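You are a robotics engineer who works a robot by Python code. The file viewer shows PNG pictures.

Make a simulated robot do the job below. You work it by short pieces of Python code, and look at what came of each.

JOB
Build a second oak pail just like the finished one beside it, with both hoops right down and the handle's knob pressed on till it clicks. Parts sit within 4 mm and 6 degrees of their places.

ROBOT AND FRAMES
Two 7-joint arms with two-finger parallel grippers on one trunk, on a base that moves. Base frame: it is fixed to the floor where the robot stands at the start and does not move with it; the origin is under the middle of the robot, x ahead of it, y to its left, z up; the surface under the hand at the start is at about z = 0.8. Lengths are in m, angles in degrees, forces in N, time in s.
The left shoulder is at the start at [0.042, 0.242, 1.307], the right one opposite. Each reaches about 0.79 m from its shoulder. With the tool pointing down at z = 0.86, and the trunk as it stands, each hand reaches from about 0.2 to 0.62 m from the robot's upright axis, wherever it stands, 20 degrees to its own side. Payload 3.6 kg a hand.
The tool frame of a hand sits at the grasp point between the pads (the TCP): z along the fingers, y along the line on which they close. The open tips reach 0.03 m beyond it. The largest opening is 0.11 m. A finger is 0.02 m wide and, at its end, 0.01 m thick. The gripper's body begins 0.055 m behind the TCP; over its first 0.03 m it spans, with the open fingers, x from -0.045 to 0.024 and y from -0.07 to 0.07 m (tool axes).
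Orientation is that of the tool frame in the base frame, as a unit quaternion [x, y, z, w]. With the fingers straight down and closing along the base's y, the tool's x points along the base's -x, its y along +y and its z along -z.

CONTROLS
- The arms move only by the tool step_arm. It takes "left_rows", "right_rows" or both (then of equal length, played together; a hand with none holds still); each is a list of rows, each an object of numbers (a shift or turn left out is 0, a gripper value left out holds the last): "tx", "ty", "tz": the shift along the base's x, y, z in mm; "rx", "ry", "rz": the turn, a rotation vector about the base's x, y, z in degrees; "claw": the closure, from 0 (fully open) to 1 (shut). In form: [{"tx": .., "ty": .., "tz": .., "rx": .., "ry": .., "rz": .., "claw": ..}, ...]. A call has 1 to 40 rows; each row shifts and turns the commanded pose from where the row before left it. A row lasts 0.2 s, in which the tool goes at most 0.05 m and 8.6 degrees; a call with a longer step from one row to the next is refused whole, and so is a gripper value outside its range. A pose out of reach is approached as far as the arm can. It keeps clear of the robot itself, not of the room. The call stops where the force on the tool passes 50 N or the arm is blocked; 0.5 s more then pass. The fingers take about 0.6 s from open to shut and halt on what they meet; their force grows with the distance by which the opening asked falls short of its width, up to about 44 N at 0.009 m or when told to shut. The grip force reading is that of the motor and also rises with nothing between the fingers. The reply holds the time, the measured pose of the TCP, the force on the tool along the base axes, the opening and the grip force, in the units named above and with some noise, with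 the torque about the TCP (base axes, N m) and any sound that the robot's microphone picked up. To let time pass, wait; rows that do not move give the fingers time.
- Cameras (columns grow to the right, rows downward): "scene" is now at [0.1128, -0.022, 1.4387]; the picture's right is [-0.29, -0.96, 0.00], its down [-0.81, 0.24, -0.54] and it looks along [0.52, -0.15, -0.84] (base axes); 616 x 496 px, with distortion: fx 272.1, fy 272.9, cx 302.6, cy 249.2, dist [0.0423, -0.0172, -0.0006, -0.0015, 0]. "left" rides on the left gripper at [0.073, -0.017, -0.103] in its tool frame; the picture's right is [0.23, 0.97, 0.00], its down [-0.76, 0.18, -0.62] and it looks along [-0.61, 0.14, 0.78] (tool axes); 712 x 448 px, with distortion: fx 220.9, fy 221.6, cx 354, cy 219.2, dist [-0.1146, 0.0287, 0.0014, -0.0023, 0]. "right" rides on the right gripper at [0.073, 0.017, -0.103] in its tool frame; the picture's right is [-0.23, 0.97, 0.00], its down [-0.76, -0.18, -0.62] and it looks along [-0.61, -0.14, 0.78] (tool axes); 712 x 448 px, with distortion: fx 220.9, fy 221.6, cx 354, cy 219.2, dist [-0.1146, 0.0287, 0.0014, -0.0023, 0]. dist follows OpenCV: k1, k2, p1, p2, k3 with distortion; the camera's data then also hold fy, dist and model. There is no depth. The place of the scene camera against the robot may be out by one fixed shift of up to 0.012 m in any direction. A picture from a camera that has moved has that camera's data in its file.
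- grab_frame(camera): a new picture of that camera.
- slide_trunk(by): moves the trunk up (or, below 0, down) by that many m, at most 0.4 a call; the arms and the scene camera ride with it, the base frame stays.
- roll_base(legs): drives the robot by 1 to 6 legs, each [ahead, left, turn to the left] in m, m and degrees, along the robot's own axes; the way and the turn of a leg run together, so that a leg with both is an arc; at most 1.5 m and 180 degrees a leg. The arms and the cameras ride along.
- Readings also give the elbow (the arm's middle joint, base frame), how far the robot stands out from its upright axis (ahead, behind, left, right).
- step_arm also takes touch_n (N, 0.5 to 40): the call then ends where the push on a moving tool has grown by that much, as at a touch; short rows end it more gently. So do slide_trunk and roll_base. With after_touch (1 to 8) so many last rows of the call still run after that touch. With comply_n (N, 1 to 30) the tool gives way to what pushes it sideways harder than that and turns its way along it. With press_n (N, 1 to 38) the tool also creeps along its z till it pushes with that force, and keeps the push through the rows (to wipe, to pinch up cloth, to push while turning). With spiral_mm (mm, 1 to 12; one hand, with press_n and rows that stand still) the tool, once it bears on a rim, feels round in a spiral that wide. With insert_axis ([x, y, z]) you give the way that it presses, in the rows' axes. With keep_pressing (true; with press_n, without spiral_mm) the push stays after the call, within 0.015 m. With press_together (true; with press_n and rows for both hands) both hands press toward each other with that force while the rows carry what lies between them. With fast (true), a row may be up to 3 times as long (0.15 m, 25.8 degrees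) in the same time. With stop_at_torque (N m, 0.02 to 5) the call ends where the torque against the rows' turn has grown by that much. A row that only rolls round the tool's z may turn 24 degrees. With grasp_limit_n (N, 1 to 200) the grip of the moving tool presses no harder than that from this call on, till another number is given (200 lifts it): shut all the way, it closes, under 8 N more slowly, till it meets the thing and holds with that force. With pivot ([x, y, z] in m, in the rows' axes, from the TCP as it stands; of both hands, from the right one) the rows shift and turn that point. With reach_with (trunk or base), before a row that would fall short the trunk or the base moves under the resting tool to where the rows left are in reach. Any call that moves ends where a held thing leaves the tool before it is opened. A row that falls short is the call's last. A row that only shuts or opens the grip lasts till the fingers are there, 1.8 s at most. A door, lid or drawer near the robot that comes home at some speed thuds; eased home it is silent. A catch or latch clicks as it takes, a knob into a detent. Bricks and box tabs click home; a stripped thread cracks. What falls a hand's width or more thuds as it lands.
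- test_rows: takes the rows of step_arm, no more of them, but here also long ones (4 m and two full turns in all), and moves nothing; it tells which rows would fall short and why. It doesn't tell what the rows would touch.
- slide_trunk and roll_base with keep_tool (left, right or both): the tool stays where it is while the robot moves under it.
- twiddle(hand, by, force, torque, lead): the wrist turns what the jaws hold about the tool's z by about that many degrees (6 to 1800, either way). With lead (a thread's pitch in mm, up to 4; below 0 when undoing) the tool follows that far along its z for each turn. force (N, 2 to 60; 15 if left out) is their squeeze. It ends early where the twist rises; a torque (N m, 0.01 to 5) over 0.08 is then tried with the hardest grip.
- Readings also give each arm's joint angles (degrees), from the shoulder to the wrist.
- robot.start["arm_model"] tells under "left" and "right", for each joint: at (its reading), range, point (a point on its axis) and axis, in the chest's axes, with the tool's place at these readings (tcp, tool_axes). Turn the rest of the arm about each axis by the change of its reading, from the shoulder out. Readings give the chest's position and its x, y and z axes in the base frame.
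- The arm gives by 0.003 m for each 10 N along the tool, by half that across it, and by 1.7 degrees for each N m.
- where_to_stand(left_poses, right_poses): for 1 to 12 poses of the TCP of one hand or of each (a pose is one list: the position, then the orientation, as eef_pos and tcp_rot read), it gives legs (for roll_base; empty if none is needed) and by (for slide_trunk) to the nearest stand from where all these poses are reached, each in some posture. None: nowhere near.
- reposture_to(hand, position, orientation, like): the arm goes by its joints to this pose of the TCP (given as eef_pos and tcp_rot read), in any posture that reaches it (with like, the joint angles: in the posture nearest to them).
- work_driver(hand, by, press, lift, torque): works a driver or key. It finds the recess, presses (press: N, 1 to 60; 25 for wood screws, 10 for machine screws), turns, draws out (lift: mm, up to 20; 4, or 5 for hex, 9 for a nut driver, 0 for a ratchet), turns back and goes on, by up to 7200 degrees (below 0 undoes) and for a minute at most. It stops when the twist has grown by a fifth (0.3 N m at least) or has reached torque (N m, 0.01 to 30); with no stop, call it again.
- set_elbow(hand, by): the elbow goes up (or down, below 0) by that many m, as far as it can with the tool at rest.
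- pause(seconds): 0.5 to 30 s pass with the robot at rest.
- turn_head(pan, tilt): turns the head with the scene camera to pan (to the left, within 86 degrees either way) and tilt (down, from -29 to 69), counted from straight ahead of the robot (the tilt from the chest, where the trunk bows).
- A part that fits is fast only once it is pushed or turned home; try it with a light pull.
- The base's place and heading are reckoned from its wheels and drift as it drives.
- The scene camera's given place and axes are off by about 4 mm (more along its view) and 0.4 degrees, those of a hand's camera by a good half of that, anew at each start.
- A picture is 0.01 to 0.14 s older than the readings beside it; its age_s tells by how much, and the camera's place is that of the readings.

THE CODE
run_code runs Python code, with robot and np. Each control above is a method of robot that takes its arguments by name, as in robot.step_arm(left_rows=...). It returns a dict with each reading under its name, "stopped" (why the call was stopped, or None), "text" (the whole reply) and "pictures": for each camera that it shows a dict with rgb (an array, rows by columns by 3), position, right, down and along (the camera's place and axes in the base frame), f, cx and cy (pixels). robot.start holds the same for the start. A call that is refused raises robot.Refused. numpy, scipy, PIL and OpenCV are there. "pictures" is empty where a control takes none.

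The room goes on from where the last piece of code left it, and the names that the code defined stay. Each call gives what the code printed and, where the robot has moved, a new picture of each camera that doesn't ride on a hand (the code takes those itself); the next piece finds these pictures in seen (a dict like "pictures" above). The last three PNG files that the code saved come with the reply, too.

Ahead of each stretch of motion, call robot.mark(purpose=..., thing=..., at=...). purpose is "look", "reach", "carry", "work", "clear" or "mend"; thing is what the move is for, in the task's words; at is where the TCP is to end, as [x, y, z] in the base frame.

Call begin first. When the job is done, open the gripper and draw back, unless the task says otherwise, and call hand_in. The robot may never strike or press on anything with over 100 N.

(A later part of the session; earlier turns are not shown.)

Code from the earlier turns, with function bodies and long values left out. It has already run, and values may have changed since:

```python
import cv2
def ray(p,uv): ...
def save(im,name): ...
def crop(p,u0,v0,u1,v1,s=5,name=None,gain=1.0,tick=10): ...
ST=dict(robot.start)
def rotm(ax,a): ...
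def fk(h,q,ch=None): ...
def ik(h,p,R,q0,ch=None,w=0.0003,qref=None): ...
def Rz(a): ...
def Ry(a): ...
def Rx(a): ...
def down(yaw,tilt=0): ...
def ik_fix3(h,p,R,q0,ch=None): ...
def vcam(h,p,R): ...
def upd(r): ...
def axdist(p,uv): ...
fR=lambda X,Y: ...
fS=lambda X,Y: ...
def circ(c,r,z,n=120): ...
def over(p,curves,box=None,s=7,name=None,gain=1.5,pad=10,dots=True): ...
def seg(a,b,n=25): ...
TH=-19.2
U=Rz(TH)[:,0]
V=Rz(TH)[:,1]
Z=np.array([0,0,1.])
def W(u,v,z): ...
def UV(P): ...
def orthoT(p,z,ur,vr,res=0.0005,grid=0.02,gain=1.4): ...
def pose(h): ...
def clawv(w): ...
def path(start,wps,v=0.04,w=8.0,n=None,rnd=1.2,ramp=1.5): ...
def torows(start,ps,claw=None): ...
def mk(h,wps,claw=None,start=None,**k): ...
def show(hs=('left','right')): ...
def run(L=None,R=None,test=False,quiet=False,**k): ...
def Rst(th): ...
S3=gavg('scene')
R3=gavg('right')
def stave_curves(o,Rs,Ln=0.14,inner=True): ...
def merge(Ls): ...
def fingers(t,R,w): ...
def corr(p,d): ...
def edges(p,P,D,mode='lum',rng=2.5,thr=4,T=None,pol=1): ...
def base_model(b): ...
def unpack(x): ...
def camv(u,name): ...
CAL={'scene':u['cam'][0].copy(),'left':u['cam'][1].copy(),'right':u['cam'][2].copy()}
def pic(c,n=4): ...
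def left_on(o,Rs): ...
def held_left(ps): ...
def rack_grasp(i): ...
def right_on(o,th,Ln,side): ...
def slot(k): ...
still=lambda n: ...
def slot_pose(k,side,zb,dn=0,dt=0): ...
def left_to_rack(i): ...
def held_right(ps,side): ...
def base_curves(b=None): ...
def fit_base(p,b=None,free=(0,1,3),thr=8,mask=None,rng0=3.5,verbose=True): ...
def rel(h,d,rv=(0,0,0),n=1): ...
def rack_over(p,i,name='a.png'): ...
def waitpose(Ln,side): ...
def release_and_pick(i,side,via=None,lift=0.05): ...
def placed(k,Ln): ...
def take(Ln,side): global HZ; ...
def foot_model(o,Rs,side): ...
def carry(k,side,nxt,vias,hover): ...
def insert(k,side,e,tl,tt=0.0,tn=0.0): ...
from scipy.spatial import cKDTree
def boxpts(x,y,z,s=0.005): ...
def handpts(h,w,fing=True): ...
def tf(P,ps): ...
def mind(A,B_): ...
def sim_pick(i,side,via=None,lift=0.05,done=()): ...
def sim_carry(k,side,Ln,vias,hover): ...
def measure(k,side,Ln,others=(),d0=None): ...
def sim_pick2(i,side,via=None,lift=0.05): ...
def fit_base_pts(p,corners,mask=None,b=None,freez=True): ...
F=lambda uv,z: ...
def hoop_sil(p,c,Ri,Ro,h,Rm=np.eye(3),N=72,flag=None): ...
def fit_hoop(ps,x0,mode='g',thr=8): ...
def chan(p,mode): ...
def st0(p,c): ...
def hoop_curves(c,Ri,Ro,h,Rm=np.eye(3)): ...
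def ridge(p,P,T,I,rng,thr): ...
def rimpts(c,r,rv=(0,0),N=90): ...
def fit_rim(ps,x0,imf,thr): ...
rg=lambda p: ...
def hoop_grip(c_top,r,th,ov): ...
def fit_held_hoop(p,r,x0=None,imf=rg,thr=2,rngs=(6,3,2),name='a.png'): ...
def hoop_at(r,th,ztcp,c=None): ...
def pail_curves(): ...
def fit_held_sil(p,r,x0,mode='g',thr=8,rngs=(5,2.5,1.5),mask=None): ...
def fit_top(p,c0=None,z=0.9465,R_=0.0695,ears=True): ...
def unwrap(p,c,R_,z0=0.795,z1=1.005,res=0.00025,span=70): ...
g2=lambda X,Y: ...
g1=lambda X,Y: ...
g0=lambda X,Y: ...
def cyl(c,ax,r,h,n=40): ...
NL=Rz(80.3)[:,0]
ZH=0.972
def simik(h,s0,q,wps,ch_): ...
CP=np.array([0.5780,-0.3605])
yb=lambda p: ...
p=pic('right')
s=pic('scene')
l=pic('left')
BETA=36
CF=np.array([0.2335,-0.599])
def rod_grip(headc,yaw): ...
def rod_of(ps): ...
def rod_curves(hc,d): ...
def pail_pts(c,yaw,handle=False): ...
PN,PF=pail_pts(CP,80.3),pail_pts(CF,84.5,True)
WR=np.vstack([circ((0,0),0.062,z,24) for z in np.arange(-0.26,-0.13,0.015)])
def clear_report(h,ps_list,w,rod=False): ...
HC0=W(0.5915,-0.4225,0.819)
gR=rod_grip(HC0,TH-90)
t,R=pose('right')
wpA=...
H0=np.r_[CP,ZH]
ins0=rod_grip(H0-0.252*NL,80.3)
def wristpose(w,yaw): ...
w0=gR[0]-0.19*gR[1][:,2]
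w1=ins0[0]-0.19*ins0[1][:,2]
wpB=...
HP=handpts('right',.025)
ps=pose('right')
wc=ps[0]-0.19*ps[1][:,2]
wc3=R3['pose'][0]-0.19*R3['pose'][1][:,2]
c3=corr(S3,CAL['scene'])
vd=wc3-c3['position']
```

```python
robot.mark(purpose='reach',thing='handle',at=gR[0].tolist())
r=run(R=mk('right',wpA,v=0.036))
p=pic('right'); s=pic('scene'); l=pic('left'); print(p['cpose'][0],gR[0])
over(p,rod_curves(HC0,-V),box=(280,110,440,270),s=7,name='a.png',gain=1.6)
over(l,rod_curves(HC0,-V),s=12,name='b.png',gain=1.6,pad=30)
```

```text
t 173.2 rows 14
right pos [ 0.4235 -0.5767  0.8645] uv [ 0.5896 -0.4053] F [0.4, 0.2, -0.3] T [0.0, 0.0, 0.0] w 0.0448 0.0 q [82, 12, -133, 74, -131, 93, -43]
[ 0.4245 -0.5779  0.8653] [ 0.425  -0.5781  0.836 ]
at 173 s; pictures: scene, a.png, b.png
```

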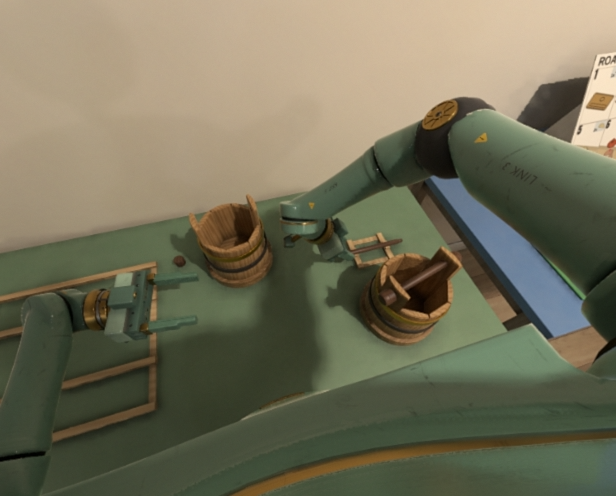

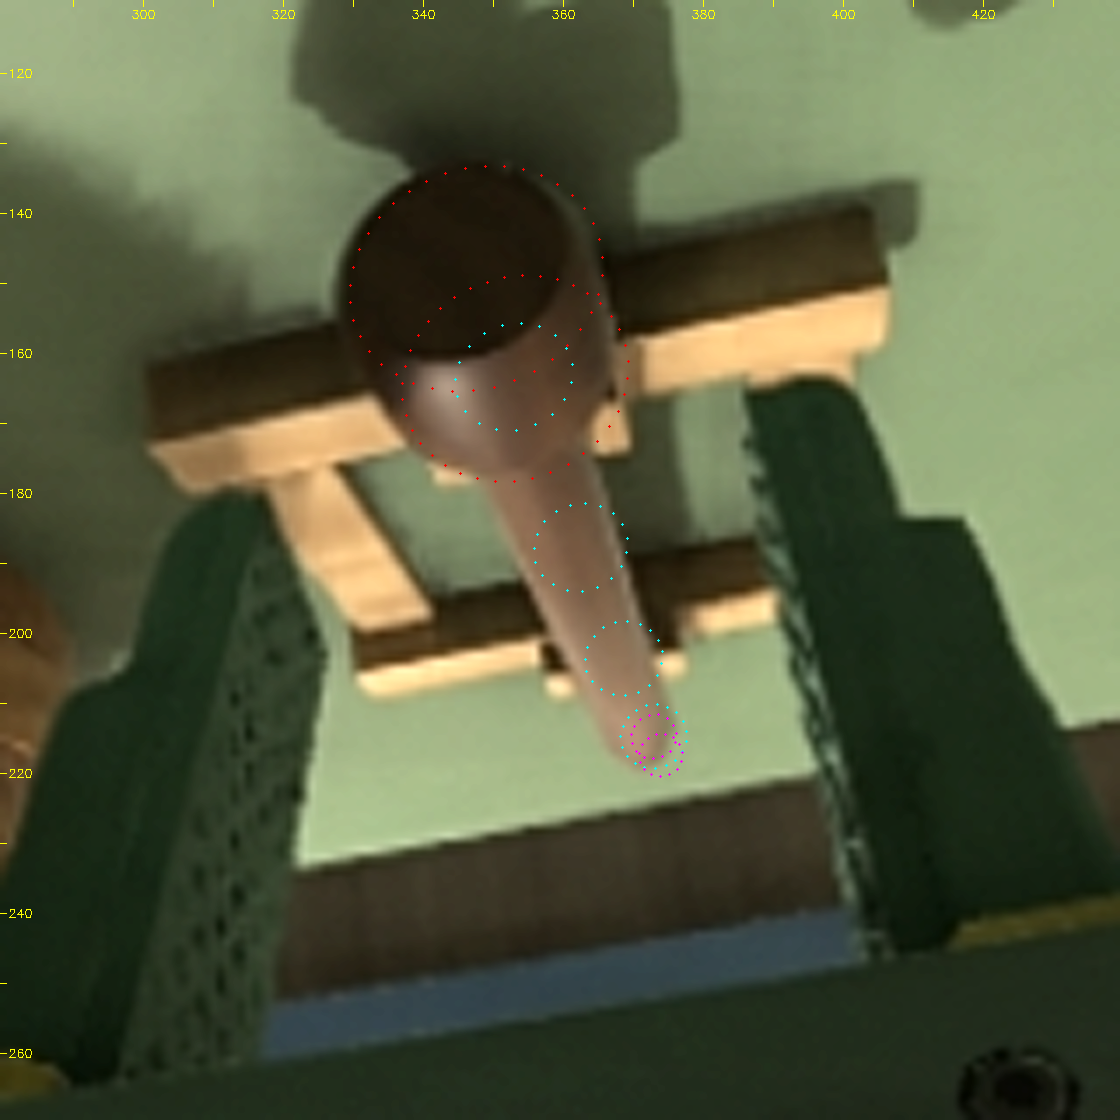

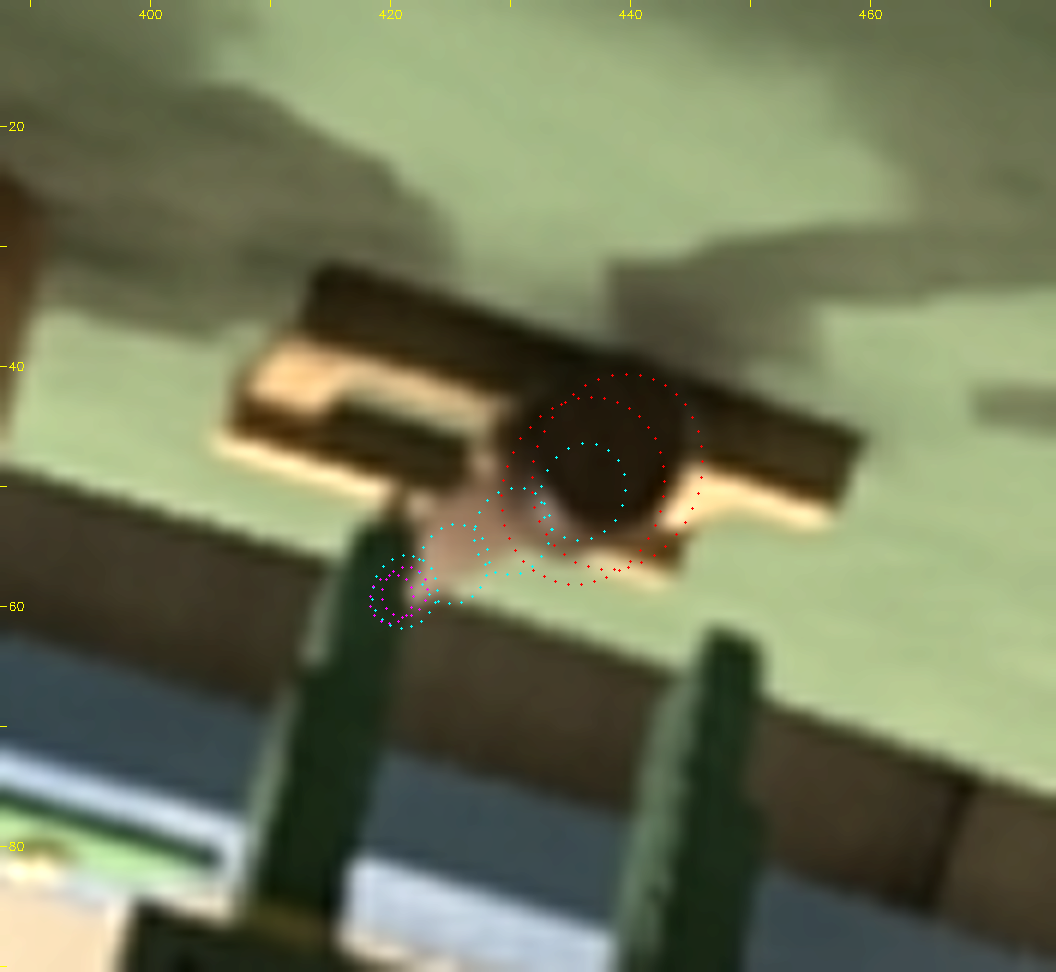

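```python
HC0=W(0.5903,-0.4225,0.8185); gR=rod_grip(HC0,TH-90)
r=run(R=mk('right',[gR],v=0.012)+still(1)+[dict(claw=1)])
assert not r['stopped'] and 0.021<ST['right_grip_width']<0.027
p=pic('right'); over(p,rod_curves(*rod_of(p['cpose'])),box=(290,140,430,270),s=7,name='c.png',gain=1.6); PR0=p
wpB[0]=(gR[0]+0.035*Z,gR[1],0.018); ins0=rod_grip(np.r_[CP,0.9725]-0.258*NL,80.3); wpB[-1]=ins0
robot.mark(purpose='carry',thing='handle',at=rod_grip(H0-0.081*NL,80.3)[0].tolist())
r=run(R=mk('right',wpB))
p=pic('right'); s=pic('scene'); l=pic('left')
def hole_curves(c=None,nl=None):
    c=H0 if c is None else c; nl=NL if nl is None else nl; return [np.vstack(cyl(c-0.0695*nl,nl,0.008,0.011,24)+cyl(c+0.0585*nl,nl,0.008,0.011,24))]
RC=rod_curves(*rod_of(p['cpose']))
over(p,RC+hole_curves()+pail_curves(),box=(310,160,430,270),s=10,name='a.png',gain=1.6)
over(s,RC+hole_curves()+pail_curves(),s=7,name='b.png',gain=1.3)
```

```text
t 174.9 rows 6
right pos [ 0.4249 -0.5779  0.8381] uv [ 0.5913 -0.406 ] F [-3.9, 1.6, 0.7] T [0.06, 0.03, -0.06] w 0.0239 44.0 q [77, 10, -133, 67, -131, 91, -45]
t 180.6 rows 26
right pos [ 0.5346 -0.6314  0.9888] uv [ 0.7125 -0.4205] F [-0.4, 0.3, 0.5] T [0.01, 0.01, 0.0] w 0.0239 43.6 q [77, 32, -91, 44, -82, 89, 57]
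at 181 s; pictures: scene, c.png, a.png, b.png
```

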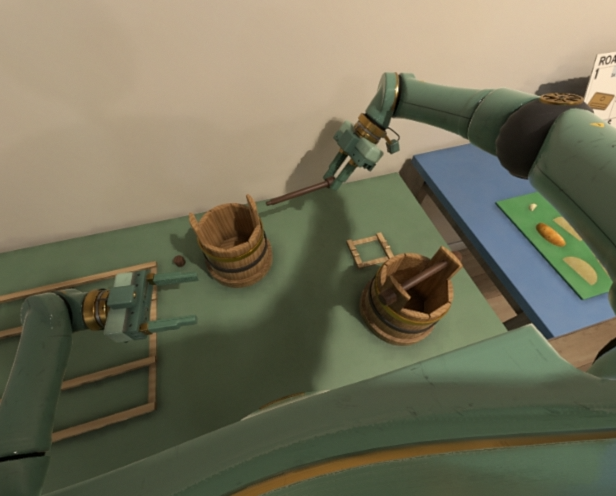

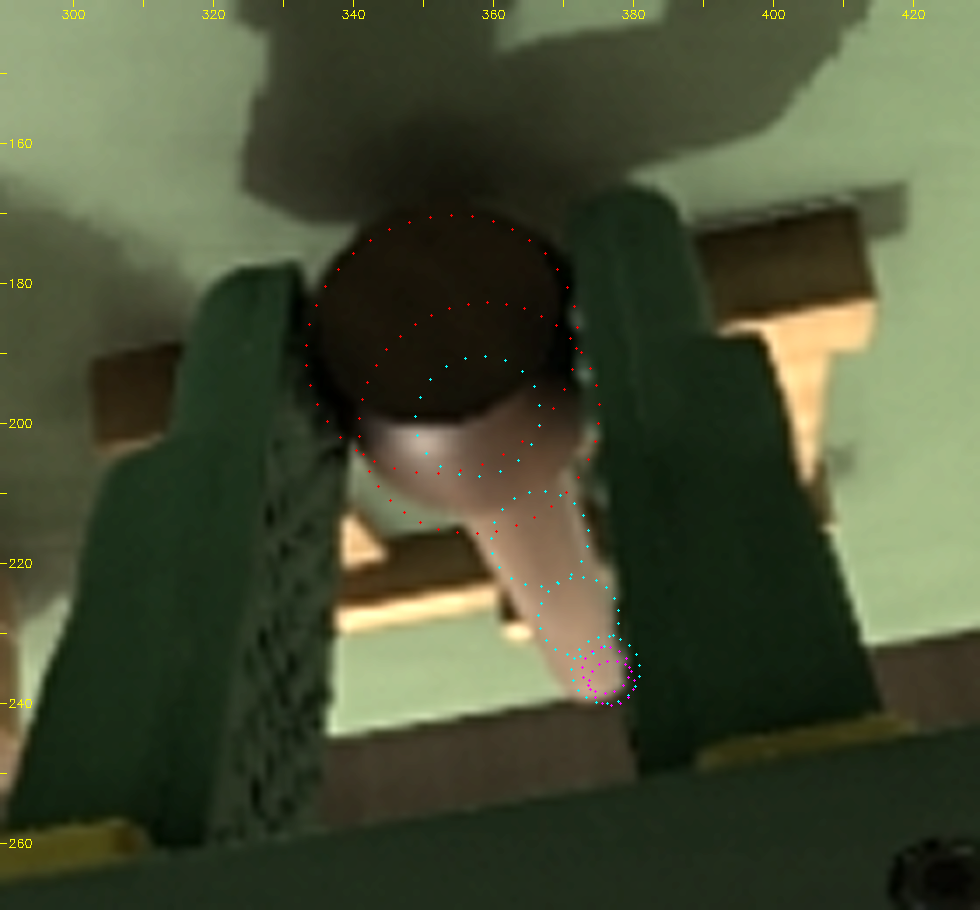

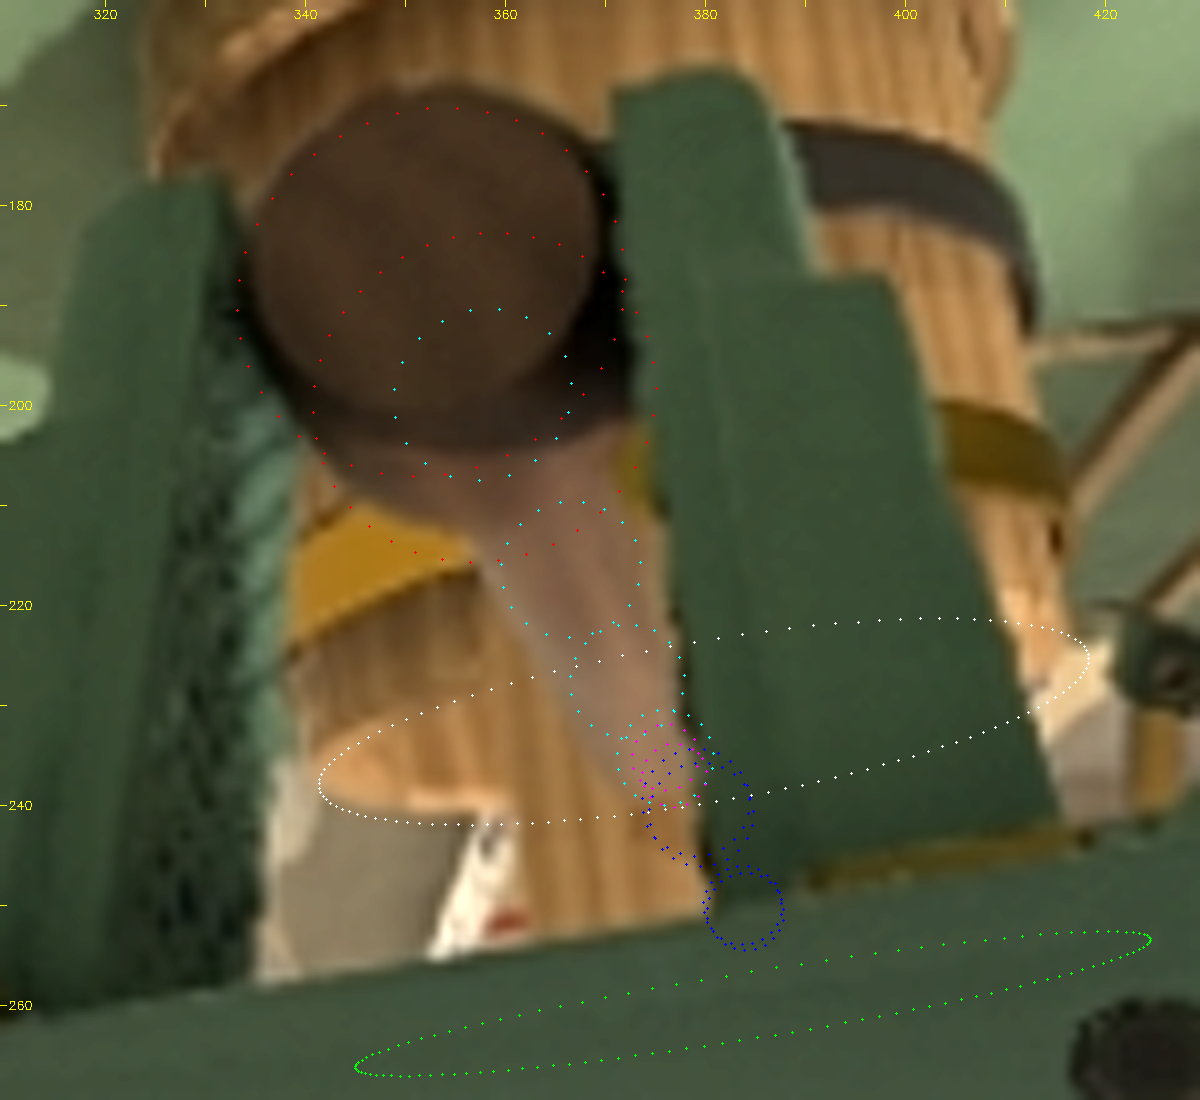

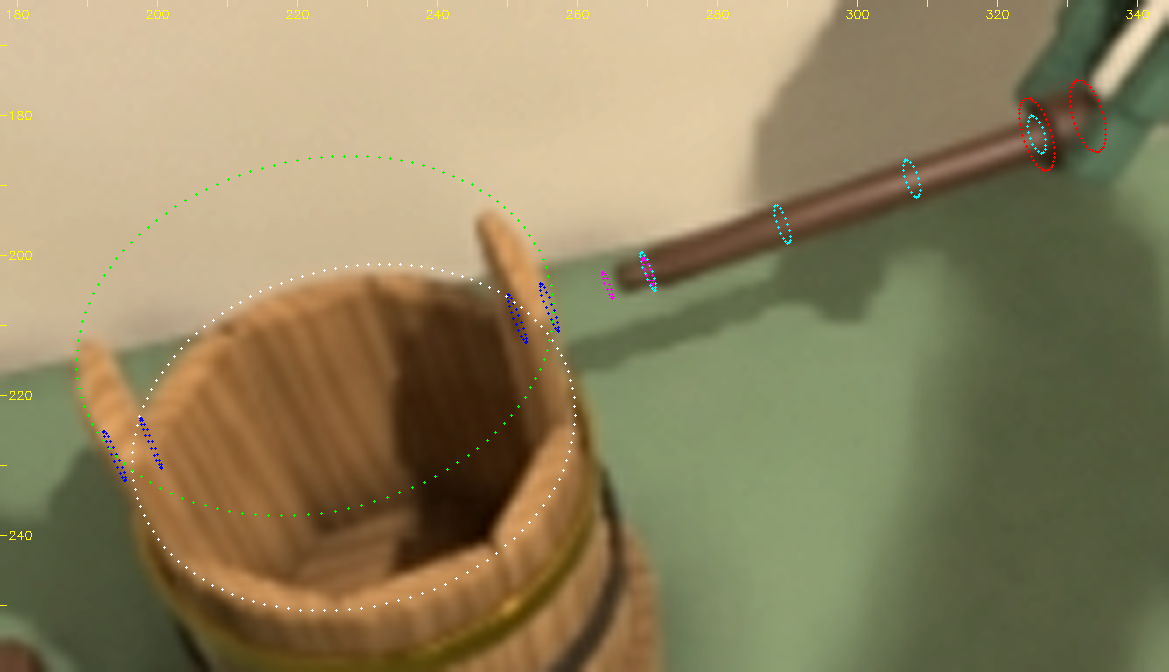

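```python
print(pose('right'),pose('left'))
```

```text
(array([ 0.5346, -0.6314,  0.9888]), array([[-0.1371, -0.9862,  0.0933],
       [-0.7981,  0.1658,  0.5792],
       [-0.5867,  0.0049, -0.8098]])) (array([ 0.4595, -0.2067,  0.9717]), array([[ 0.0354,  0.9067, -0.4203],
       [ 0.0862, -0.4218, -0.9026],
       [-0.9956, -0.0042, -0.0931]]))
at 181 s; pictures: none, as the robot has not moved
```

```python
p=pic('right',8); l=pic('left',8); s=pic('scene',8)
save(cv2.resize(l['rgb'],None,fx=2,fy=2,interpolation=cv2.INTER_CUBIC),'a.png')
save(cv2.resize(p['rgb'],None,fx=2,fy=2,interpolation=cv2.INTER_CUBIC),'b.png')
save(cv2.resize(s['rgb'],None,fx=2,fy=2,interpolation=cv2.INTER_CUBIC),'c.png')
```

```text
at 181 s; pictures: a.png, b.png, c.png
```

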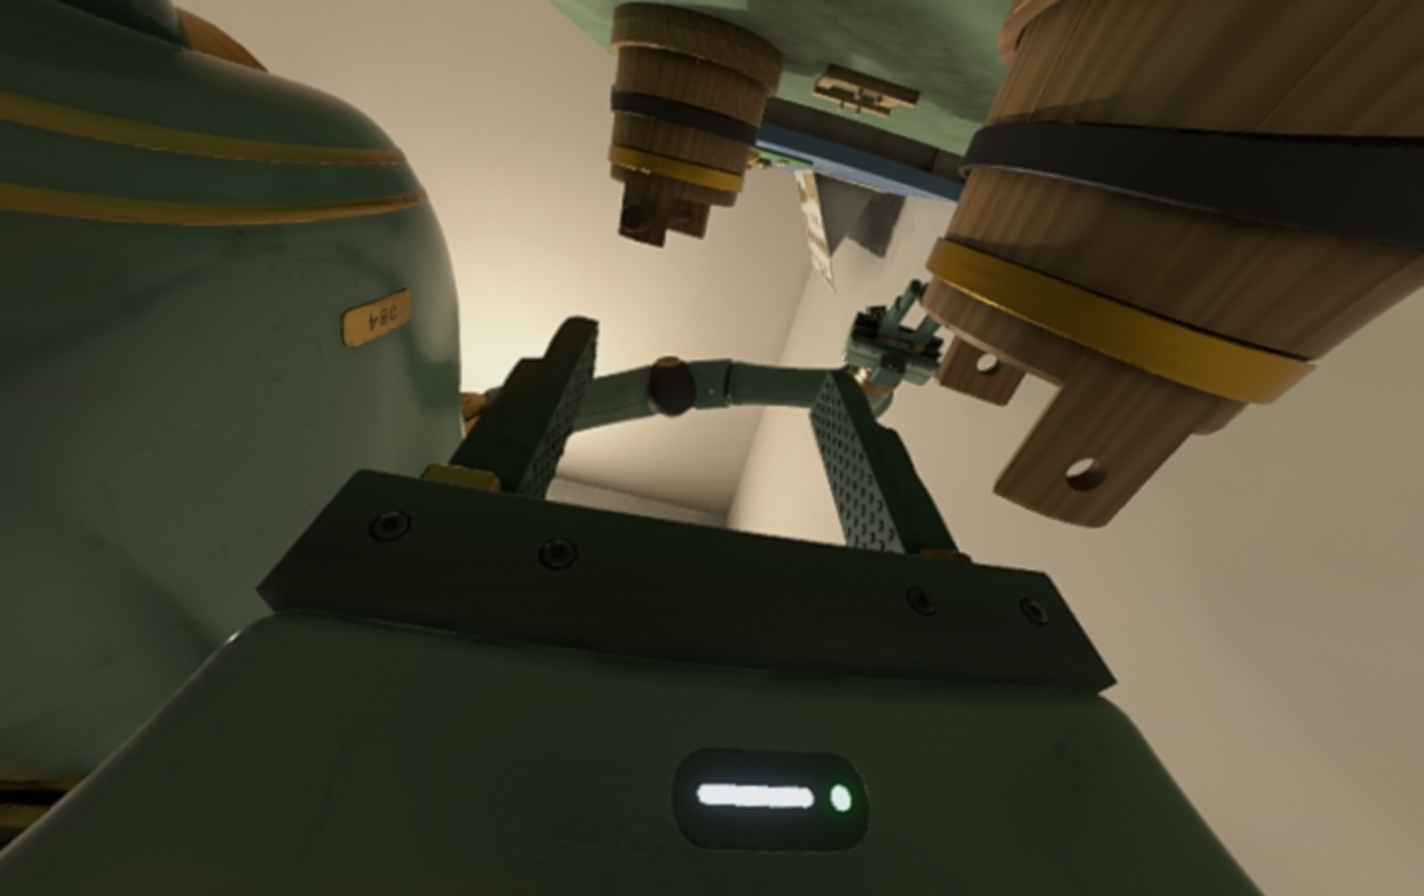

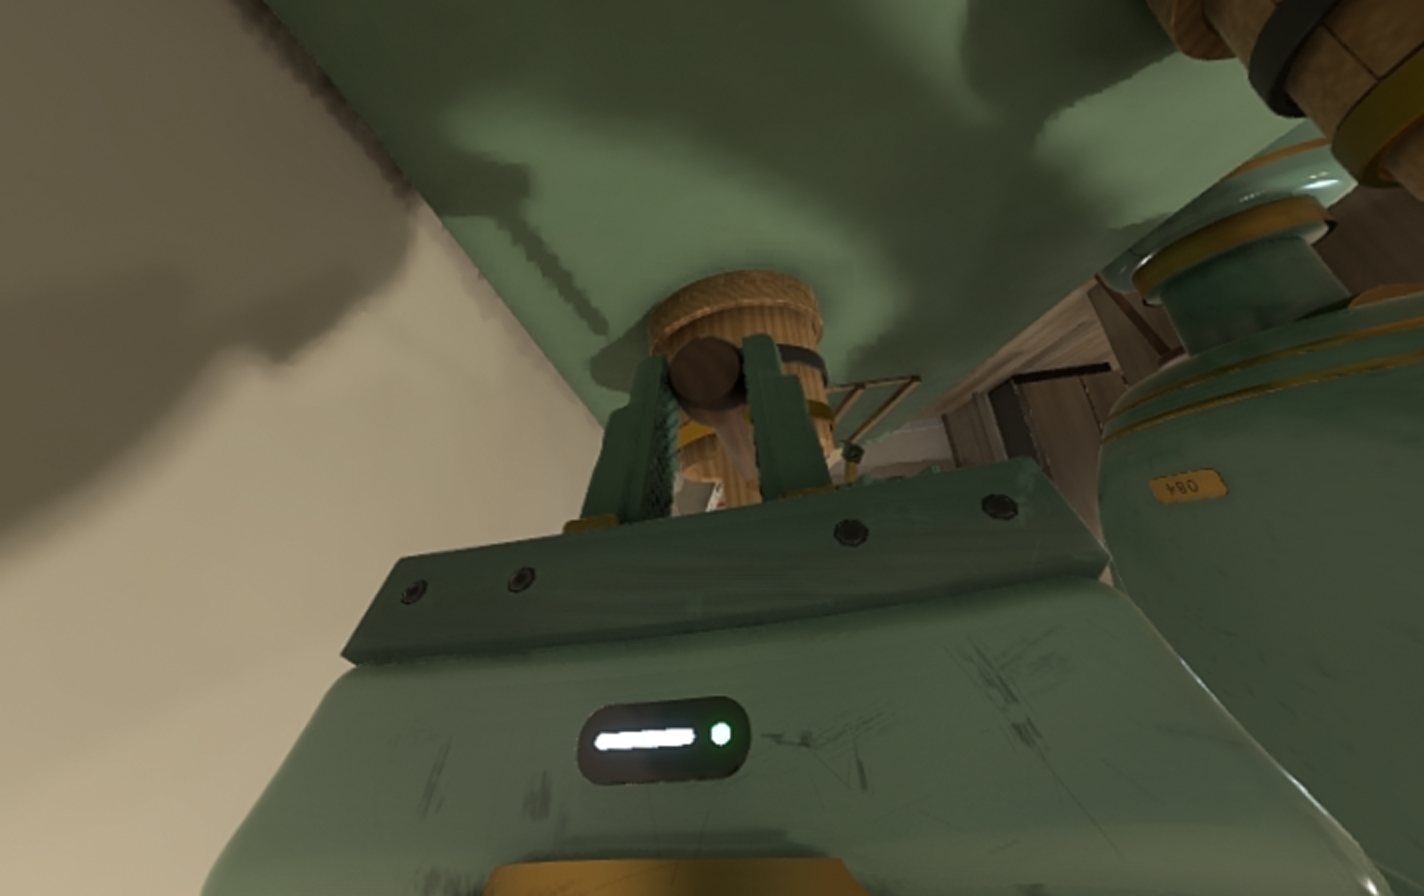

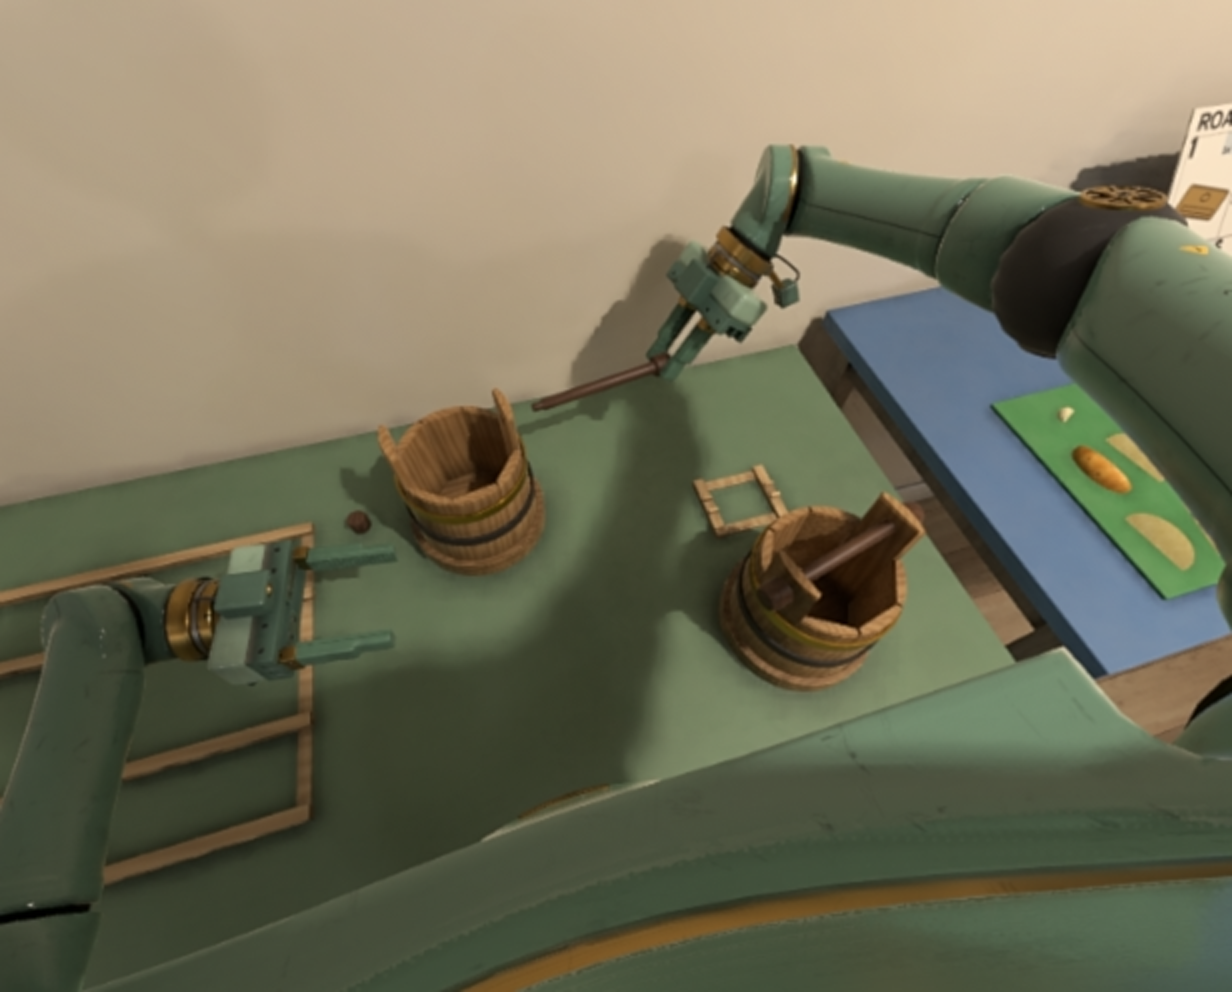

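```python
hc,d=rod_of(pose('right')); print(hc,d, 'rel to axis', (hc-H0)@NL,(hc-H0)@np.cross(NL,Z),(hc-H0)[2])
crop(s,235,180,345,235,s=11,name='a.png',gain=1.4)
crop(p,325,160,405,260,s=10,name='b.png',gain=1.8)
crop(l,450,130,620,275,s=7,name='c.png',gain=1.6)
```

```text
[ 0.5372 -0.6153  0.9718] [ 0.1658  0.9862 -0.0014] rel to axis -0.2580197140463391 0.002736008580330261 -0.0002116364900898171
at 181 s; pictures: a.png, b.png, c.png
```

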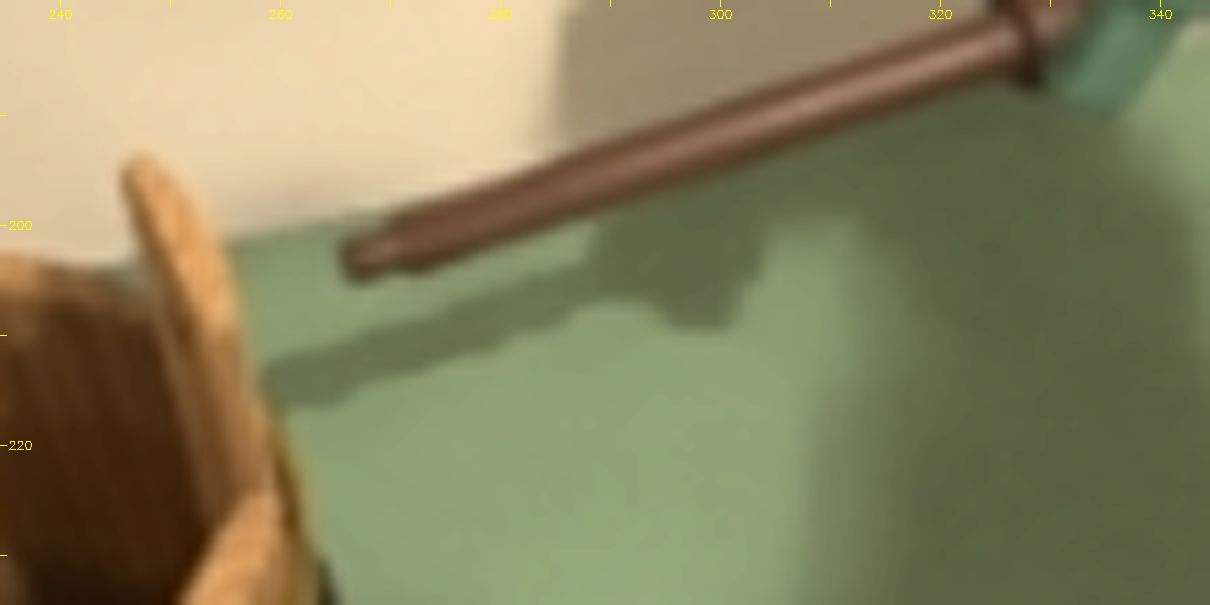

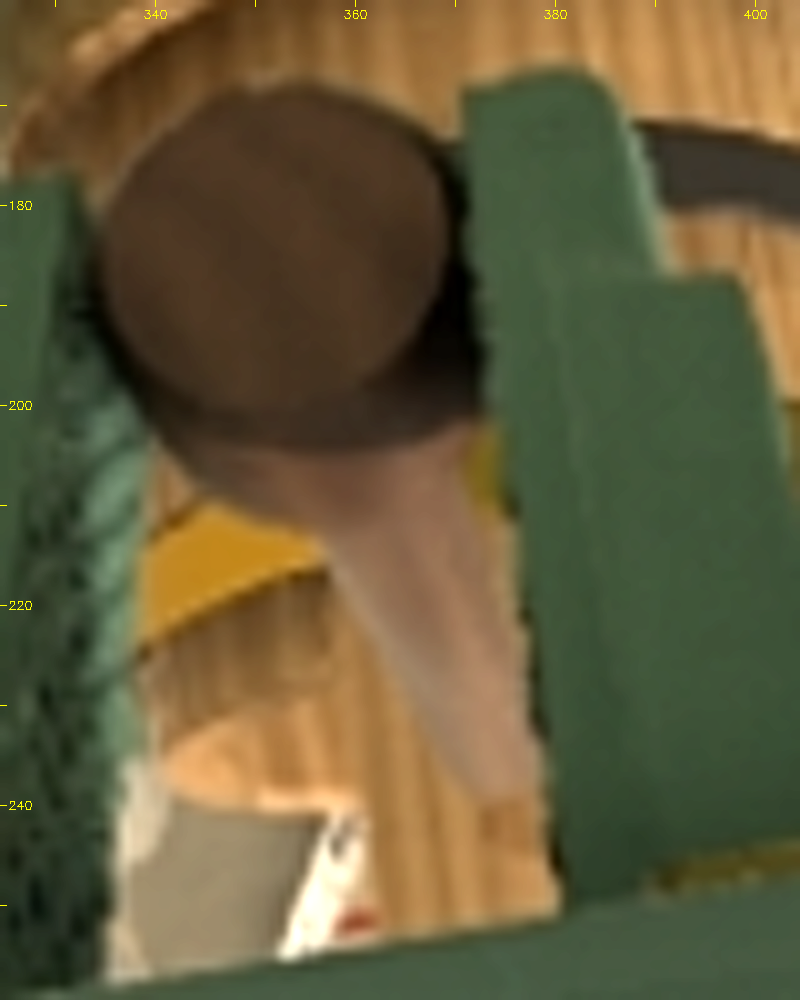

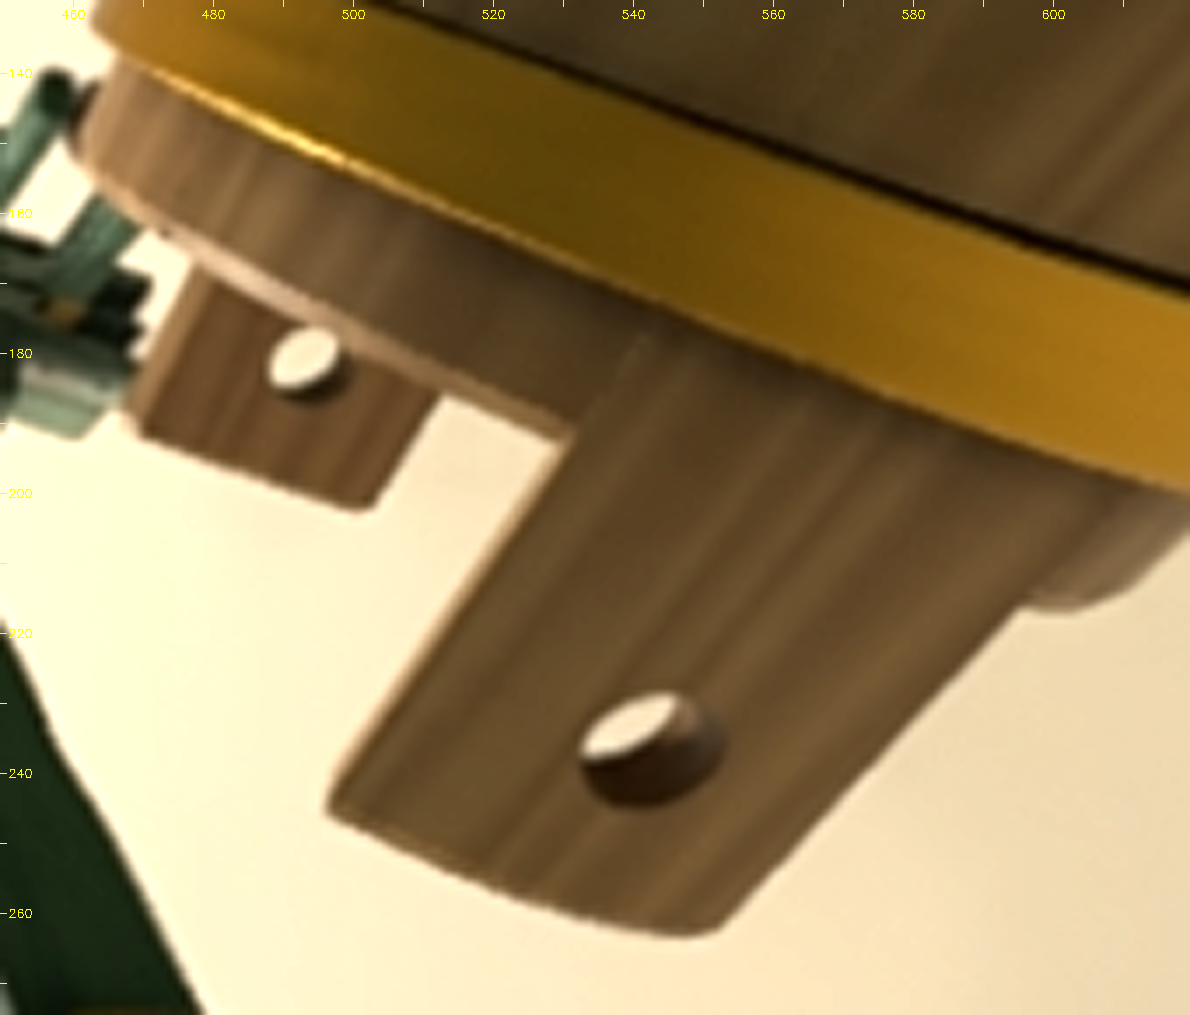

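```python
a=over(p,rod_curves(hc,d)[1:]+hole_curves(),box=(350,205,392,256),s=18,gain=1.9)
b=crop(p,350,205,392,256,s=18,gain=1.0).astype(float)
b=np.clip((b-60)*3.2,0,255).astype(np.uint8)
save(np.hstack([a,b]),'a.png')
over(l,rod_curves(hc,d)+hole_curves(),box=(440,125,570,255),s=9,gain=1.6,name='b.png')
T=np.cross(NL,Z)
def earc(sg,zt=0.997):
    out=[]
    for r in (0.0605,0.0715):
        a=np.radians(80.3+(0 if sg>0 else 180)+np.linspace(-22,22,25)); out.append(np.c_[CP[0]+r*np.cos(a),CP[1]+r*np.sin(a),np.full(25,zt)])
    return np.vstack(out)
over(s,rod_curves(hc,d)+hole_curves()+[earc(1),earc(-1)],box=(180,170,345,250),s=8,gain=1.4,name='c.png')
for uv,off in (((494.0,181.8),-0.0585),((542.7,236.7),0.0695)):
    v=ray(l,uv)[0]; o=np.array(l['position']); t=(off-(o-H0)@NL)/(v@NL); X=o+t*v; print(X,(X-H0)@T,(X-H0)[2],t)
```

```text
[ 0.5691 -0.4183  0.9712] 0.0009335232117313519 -0.0008221501575716994 0.32946069919825255
[ 0.5915 -0.2923  0.9711] 0.0018545956488527835 -0.0009020362770035817 0.22314527836454456
at 181 s; pictures: a.png, b.png, c.png
```

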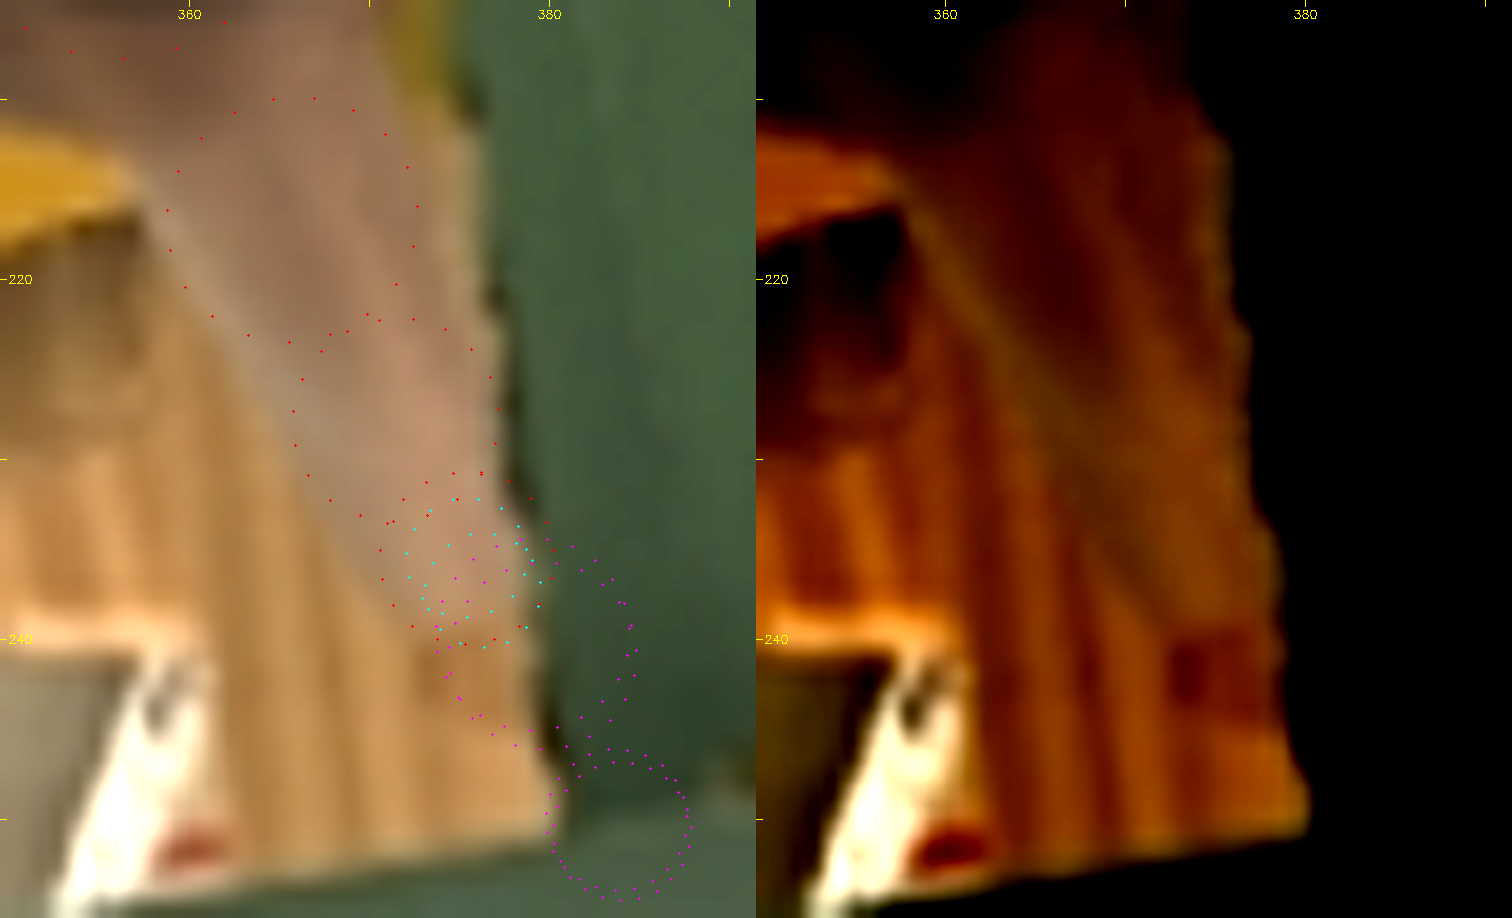

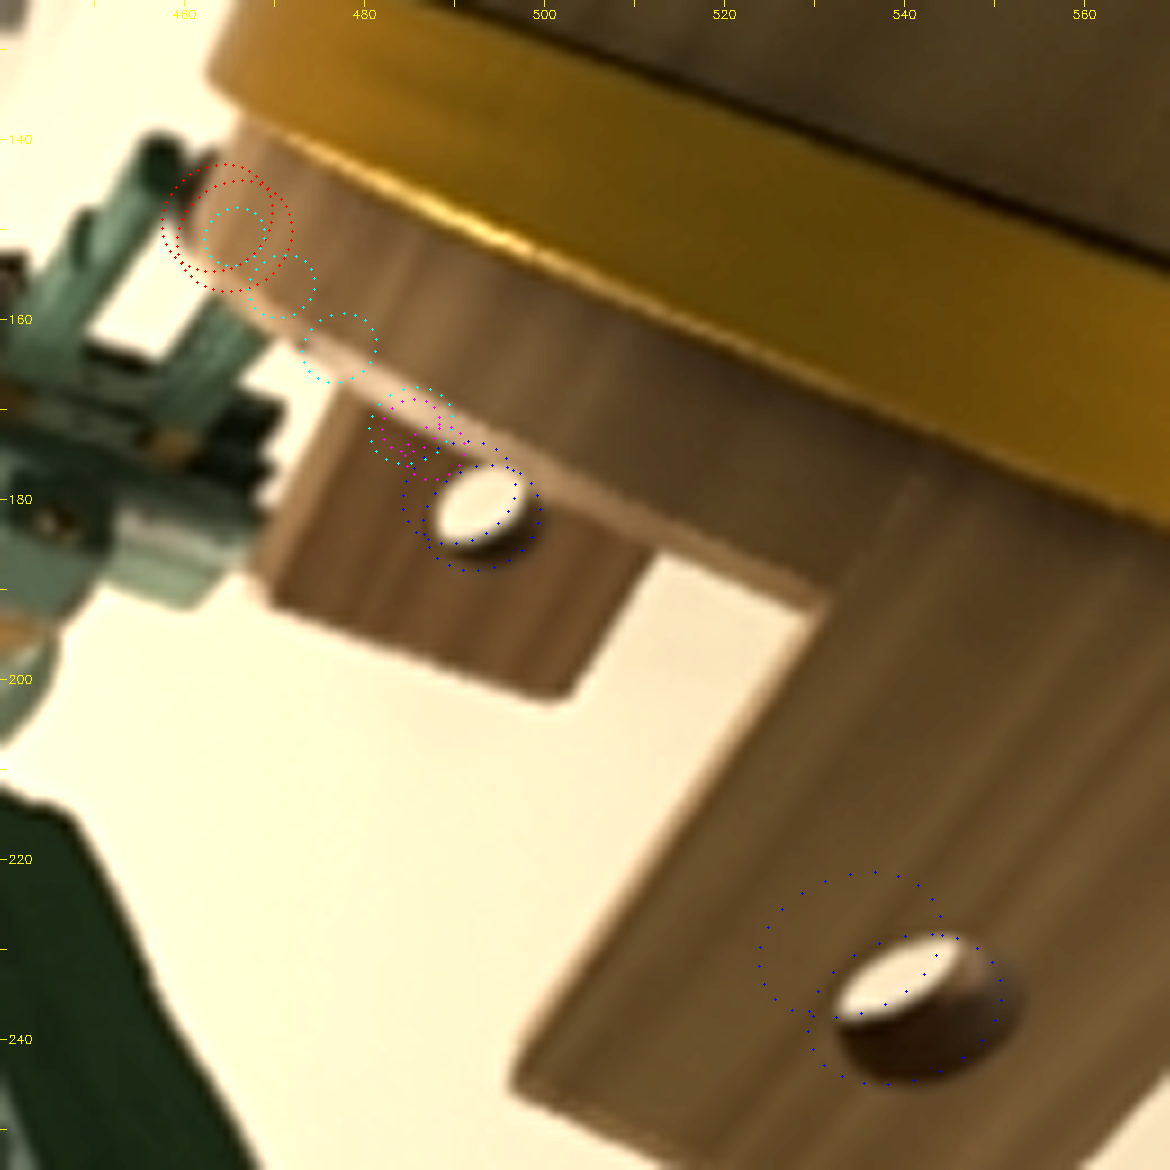

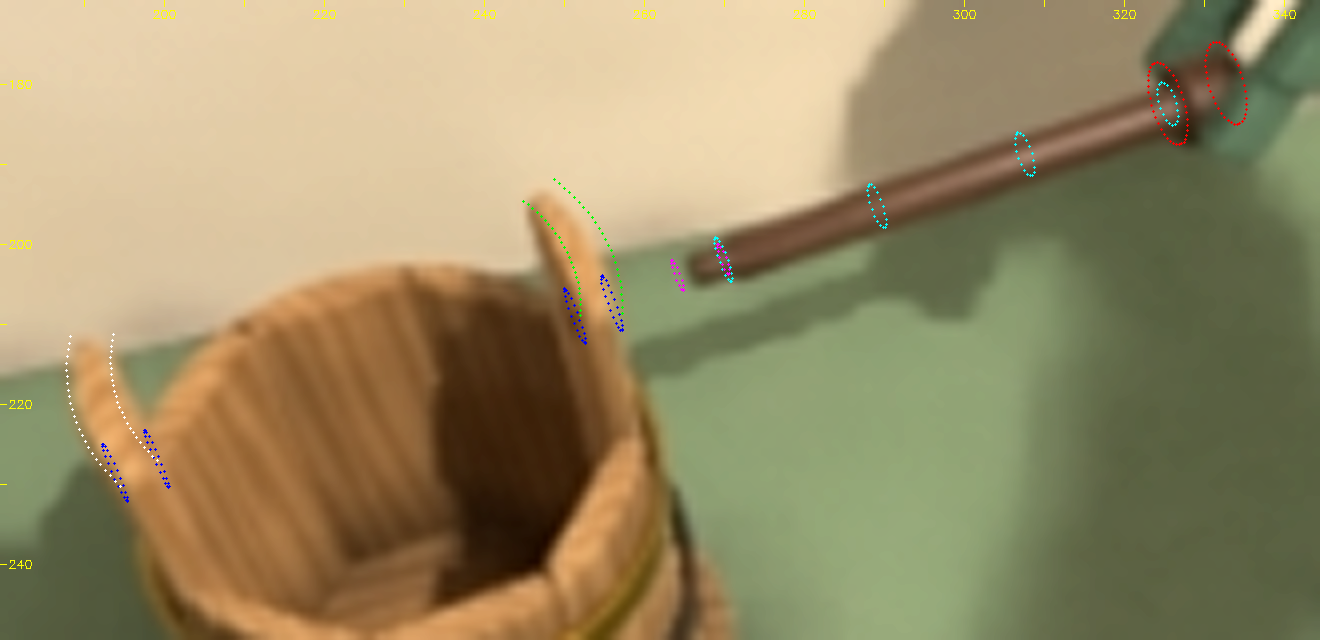

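```python
fin=rod_grip(H0-0.081*NL,80.3)[0]
robot.mark(purpose='carry',thing='handle, through the ears',at=[float(x) for x in fin])
rows=rel('right',0.014*NL-0.0017*T-0.0007*Z,n=2)+rel('right',0.020*NL,n=4)
r=run(R=rows,touch_n=3)
def look3():
    global p,l,s,hc,d
    p=pic('right',6); l=pic('left',6); s=pic('scene',6)
    hc,d=rod_of(pose('right')); print('head rel', (hc-H0)@NL,(hc-H0)@T,(hc-H0)[2],'dir',d@T,d[2])
look3()
a=over(p,rod_curves(hc,d)[1:]+hole_curves(),box=(350,205,392,256),s=18,gain=1.9)
b=crop(p,350,205,392,256,s=18,gain=1.0).astype(float)
b=np.clip((b-40)*2.6,0,255).astype(np.uint8)
save(np.hstack([a,b]),'a.png')
save(np.hstack([over(l,rod_curves(hc,d)+hole_curves(),box=(475,163,515,203),s=18,gain=1.6),crop(l,475,163,515,203,s=18,gain=1.6)]),'b.png')
over(s,rod_curves(hc,d)+hole_curves()+[earc(1),earc(-1)],box=(180,170,345,250),s=8,gain=1.4,name='c.png')
```

```text
t 182.4 rows 6
right pos [ 0.5368 -0.5985  0.9882] uv [ 0.7038 -0.3887] F [-1.2, -2.0, -0.9] T [-0.16, 0.04, 0.03] w 0.0239 44.3 q [76, 33, -90, 52, -82, 84, 65]
head rel -0.2252650530329062 -0.0006337672980247731 -0.0008553586475961161 dir -0.0026912788121325492 -0.004058342573634837
at 182 s; pictures: scene, a.png, b.png, c.png
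```

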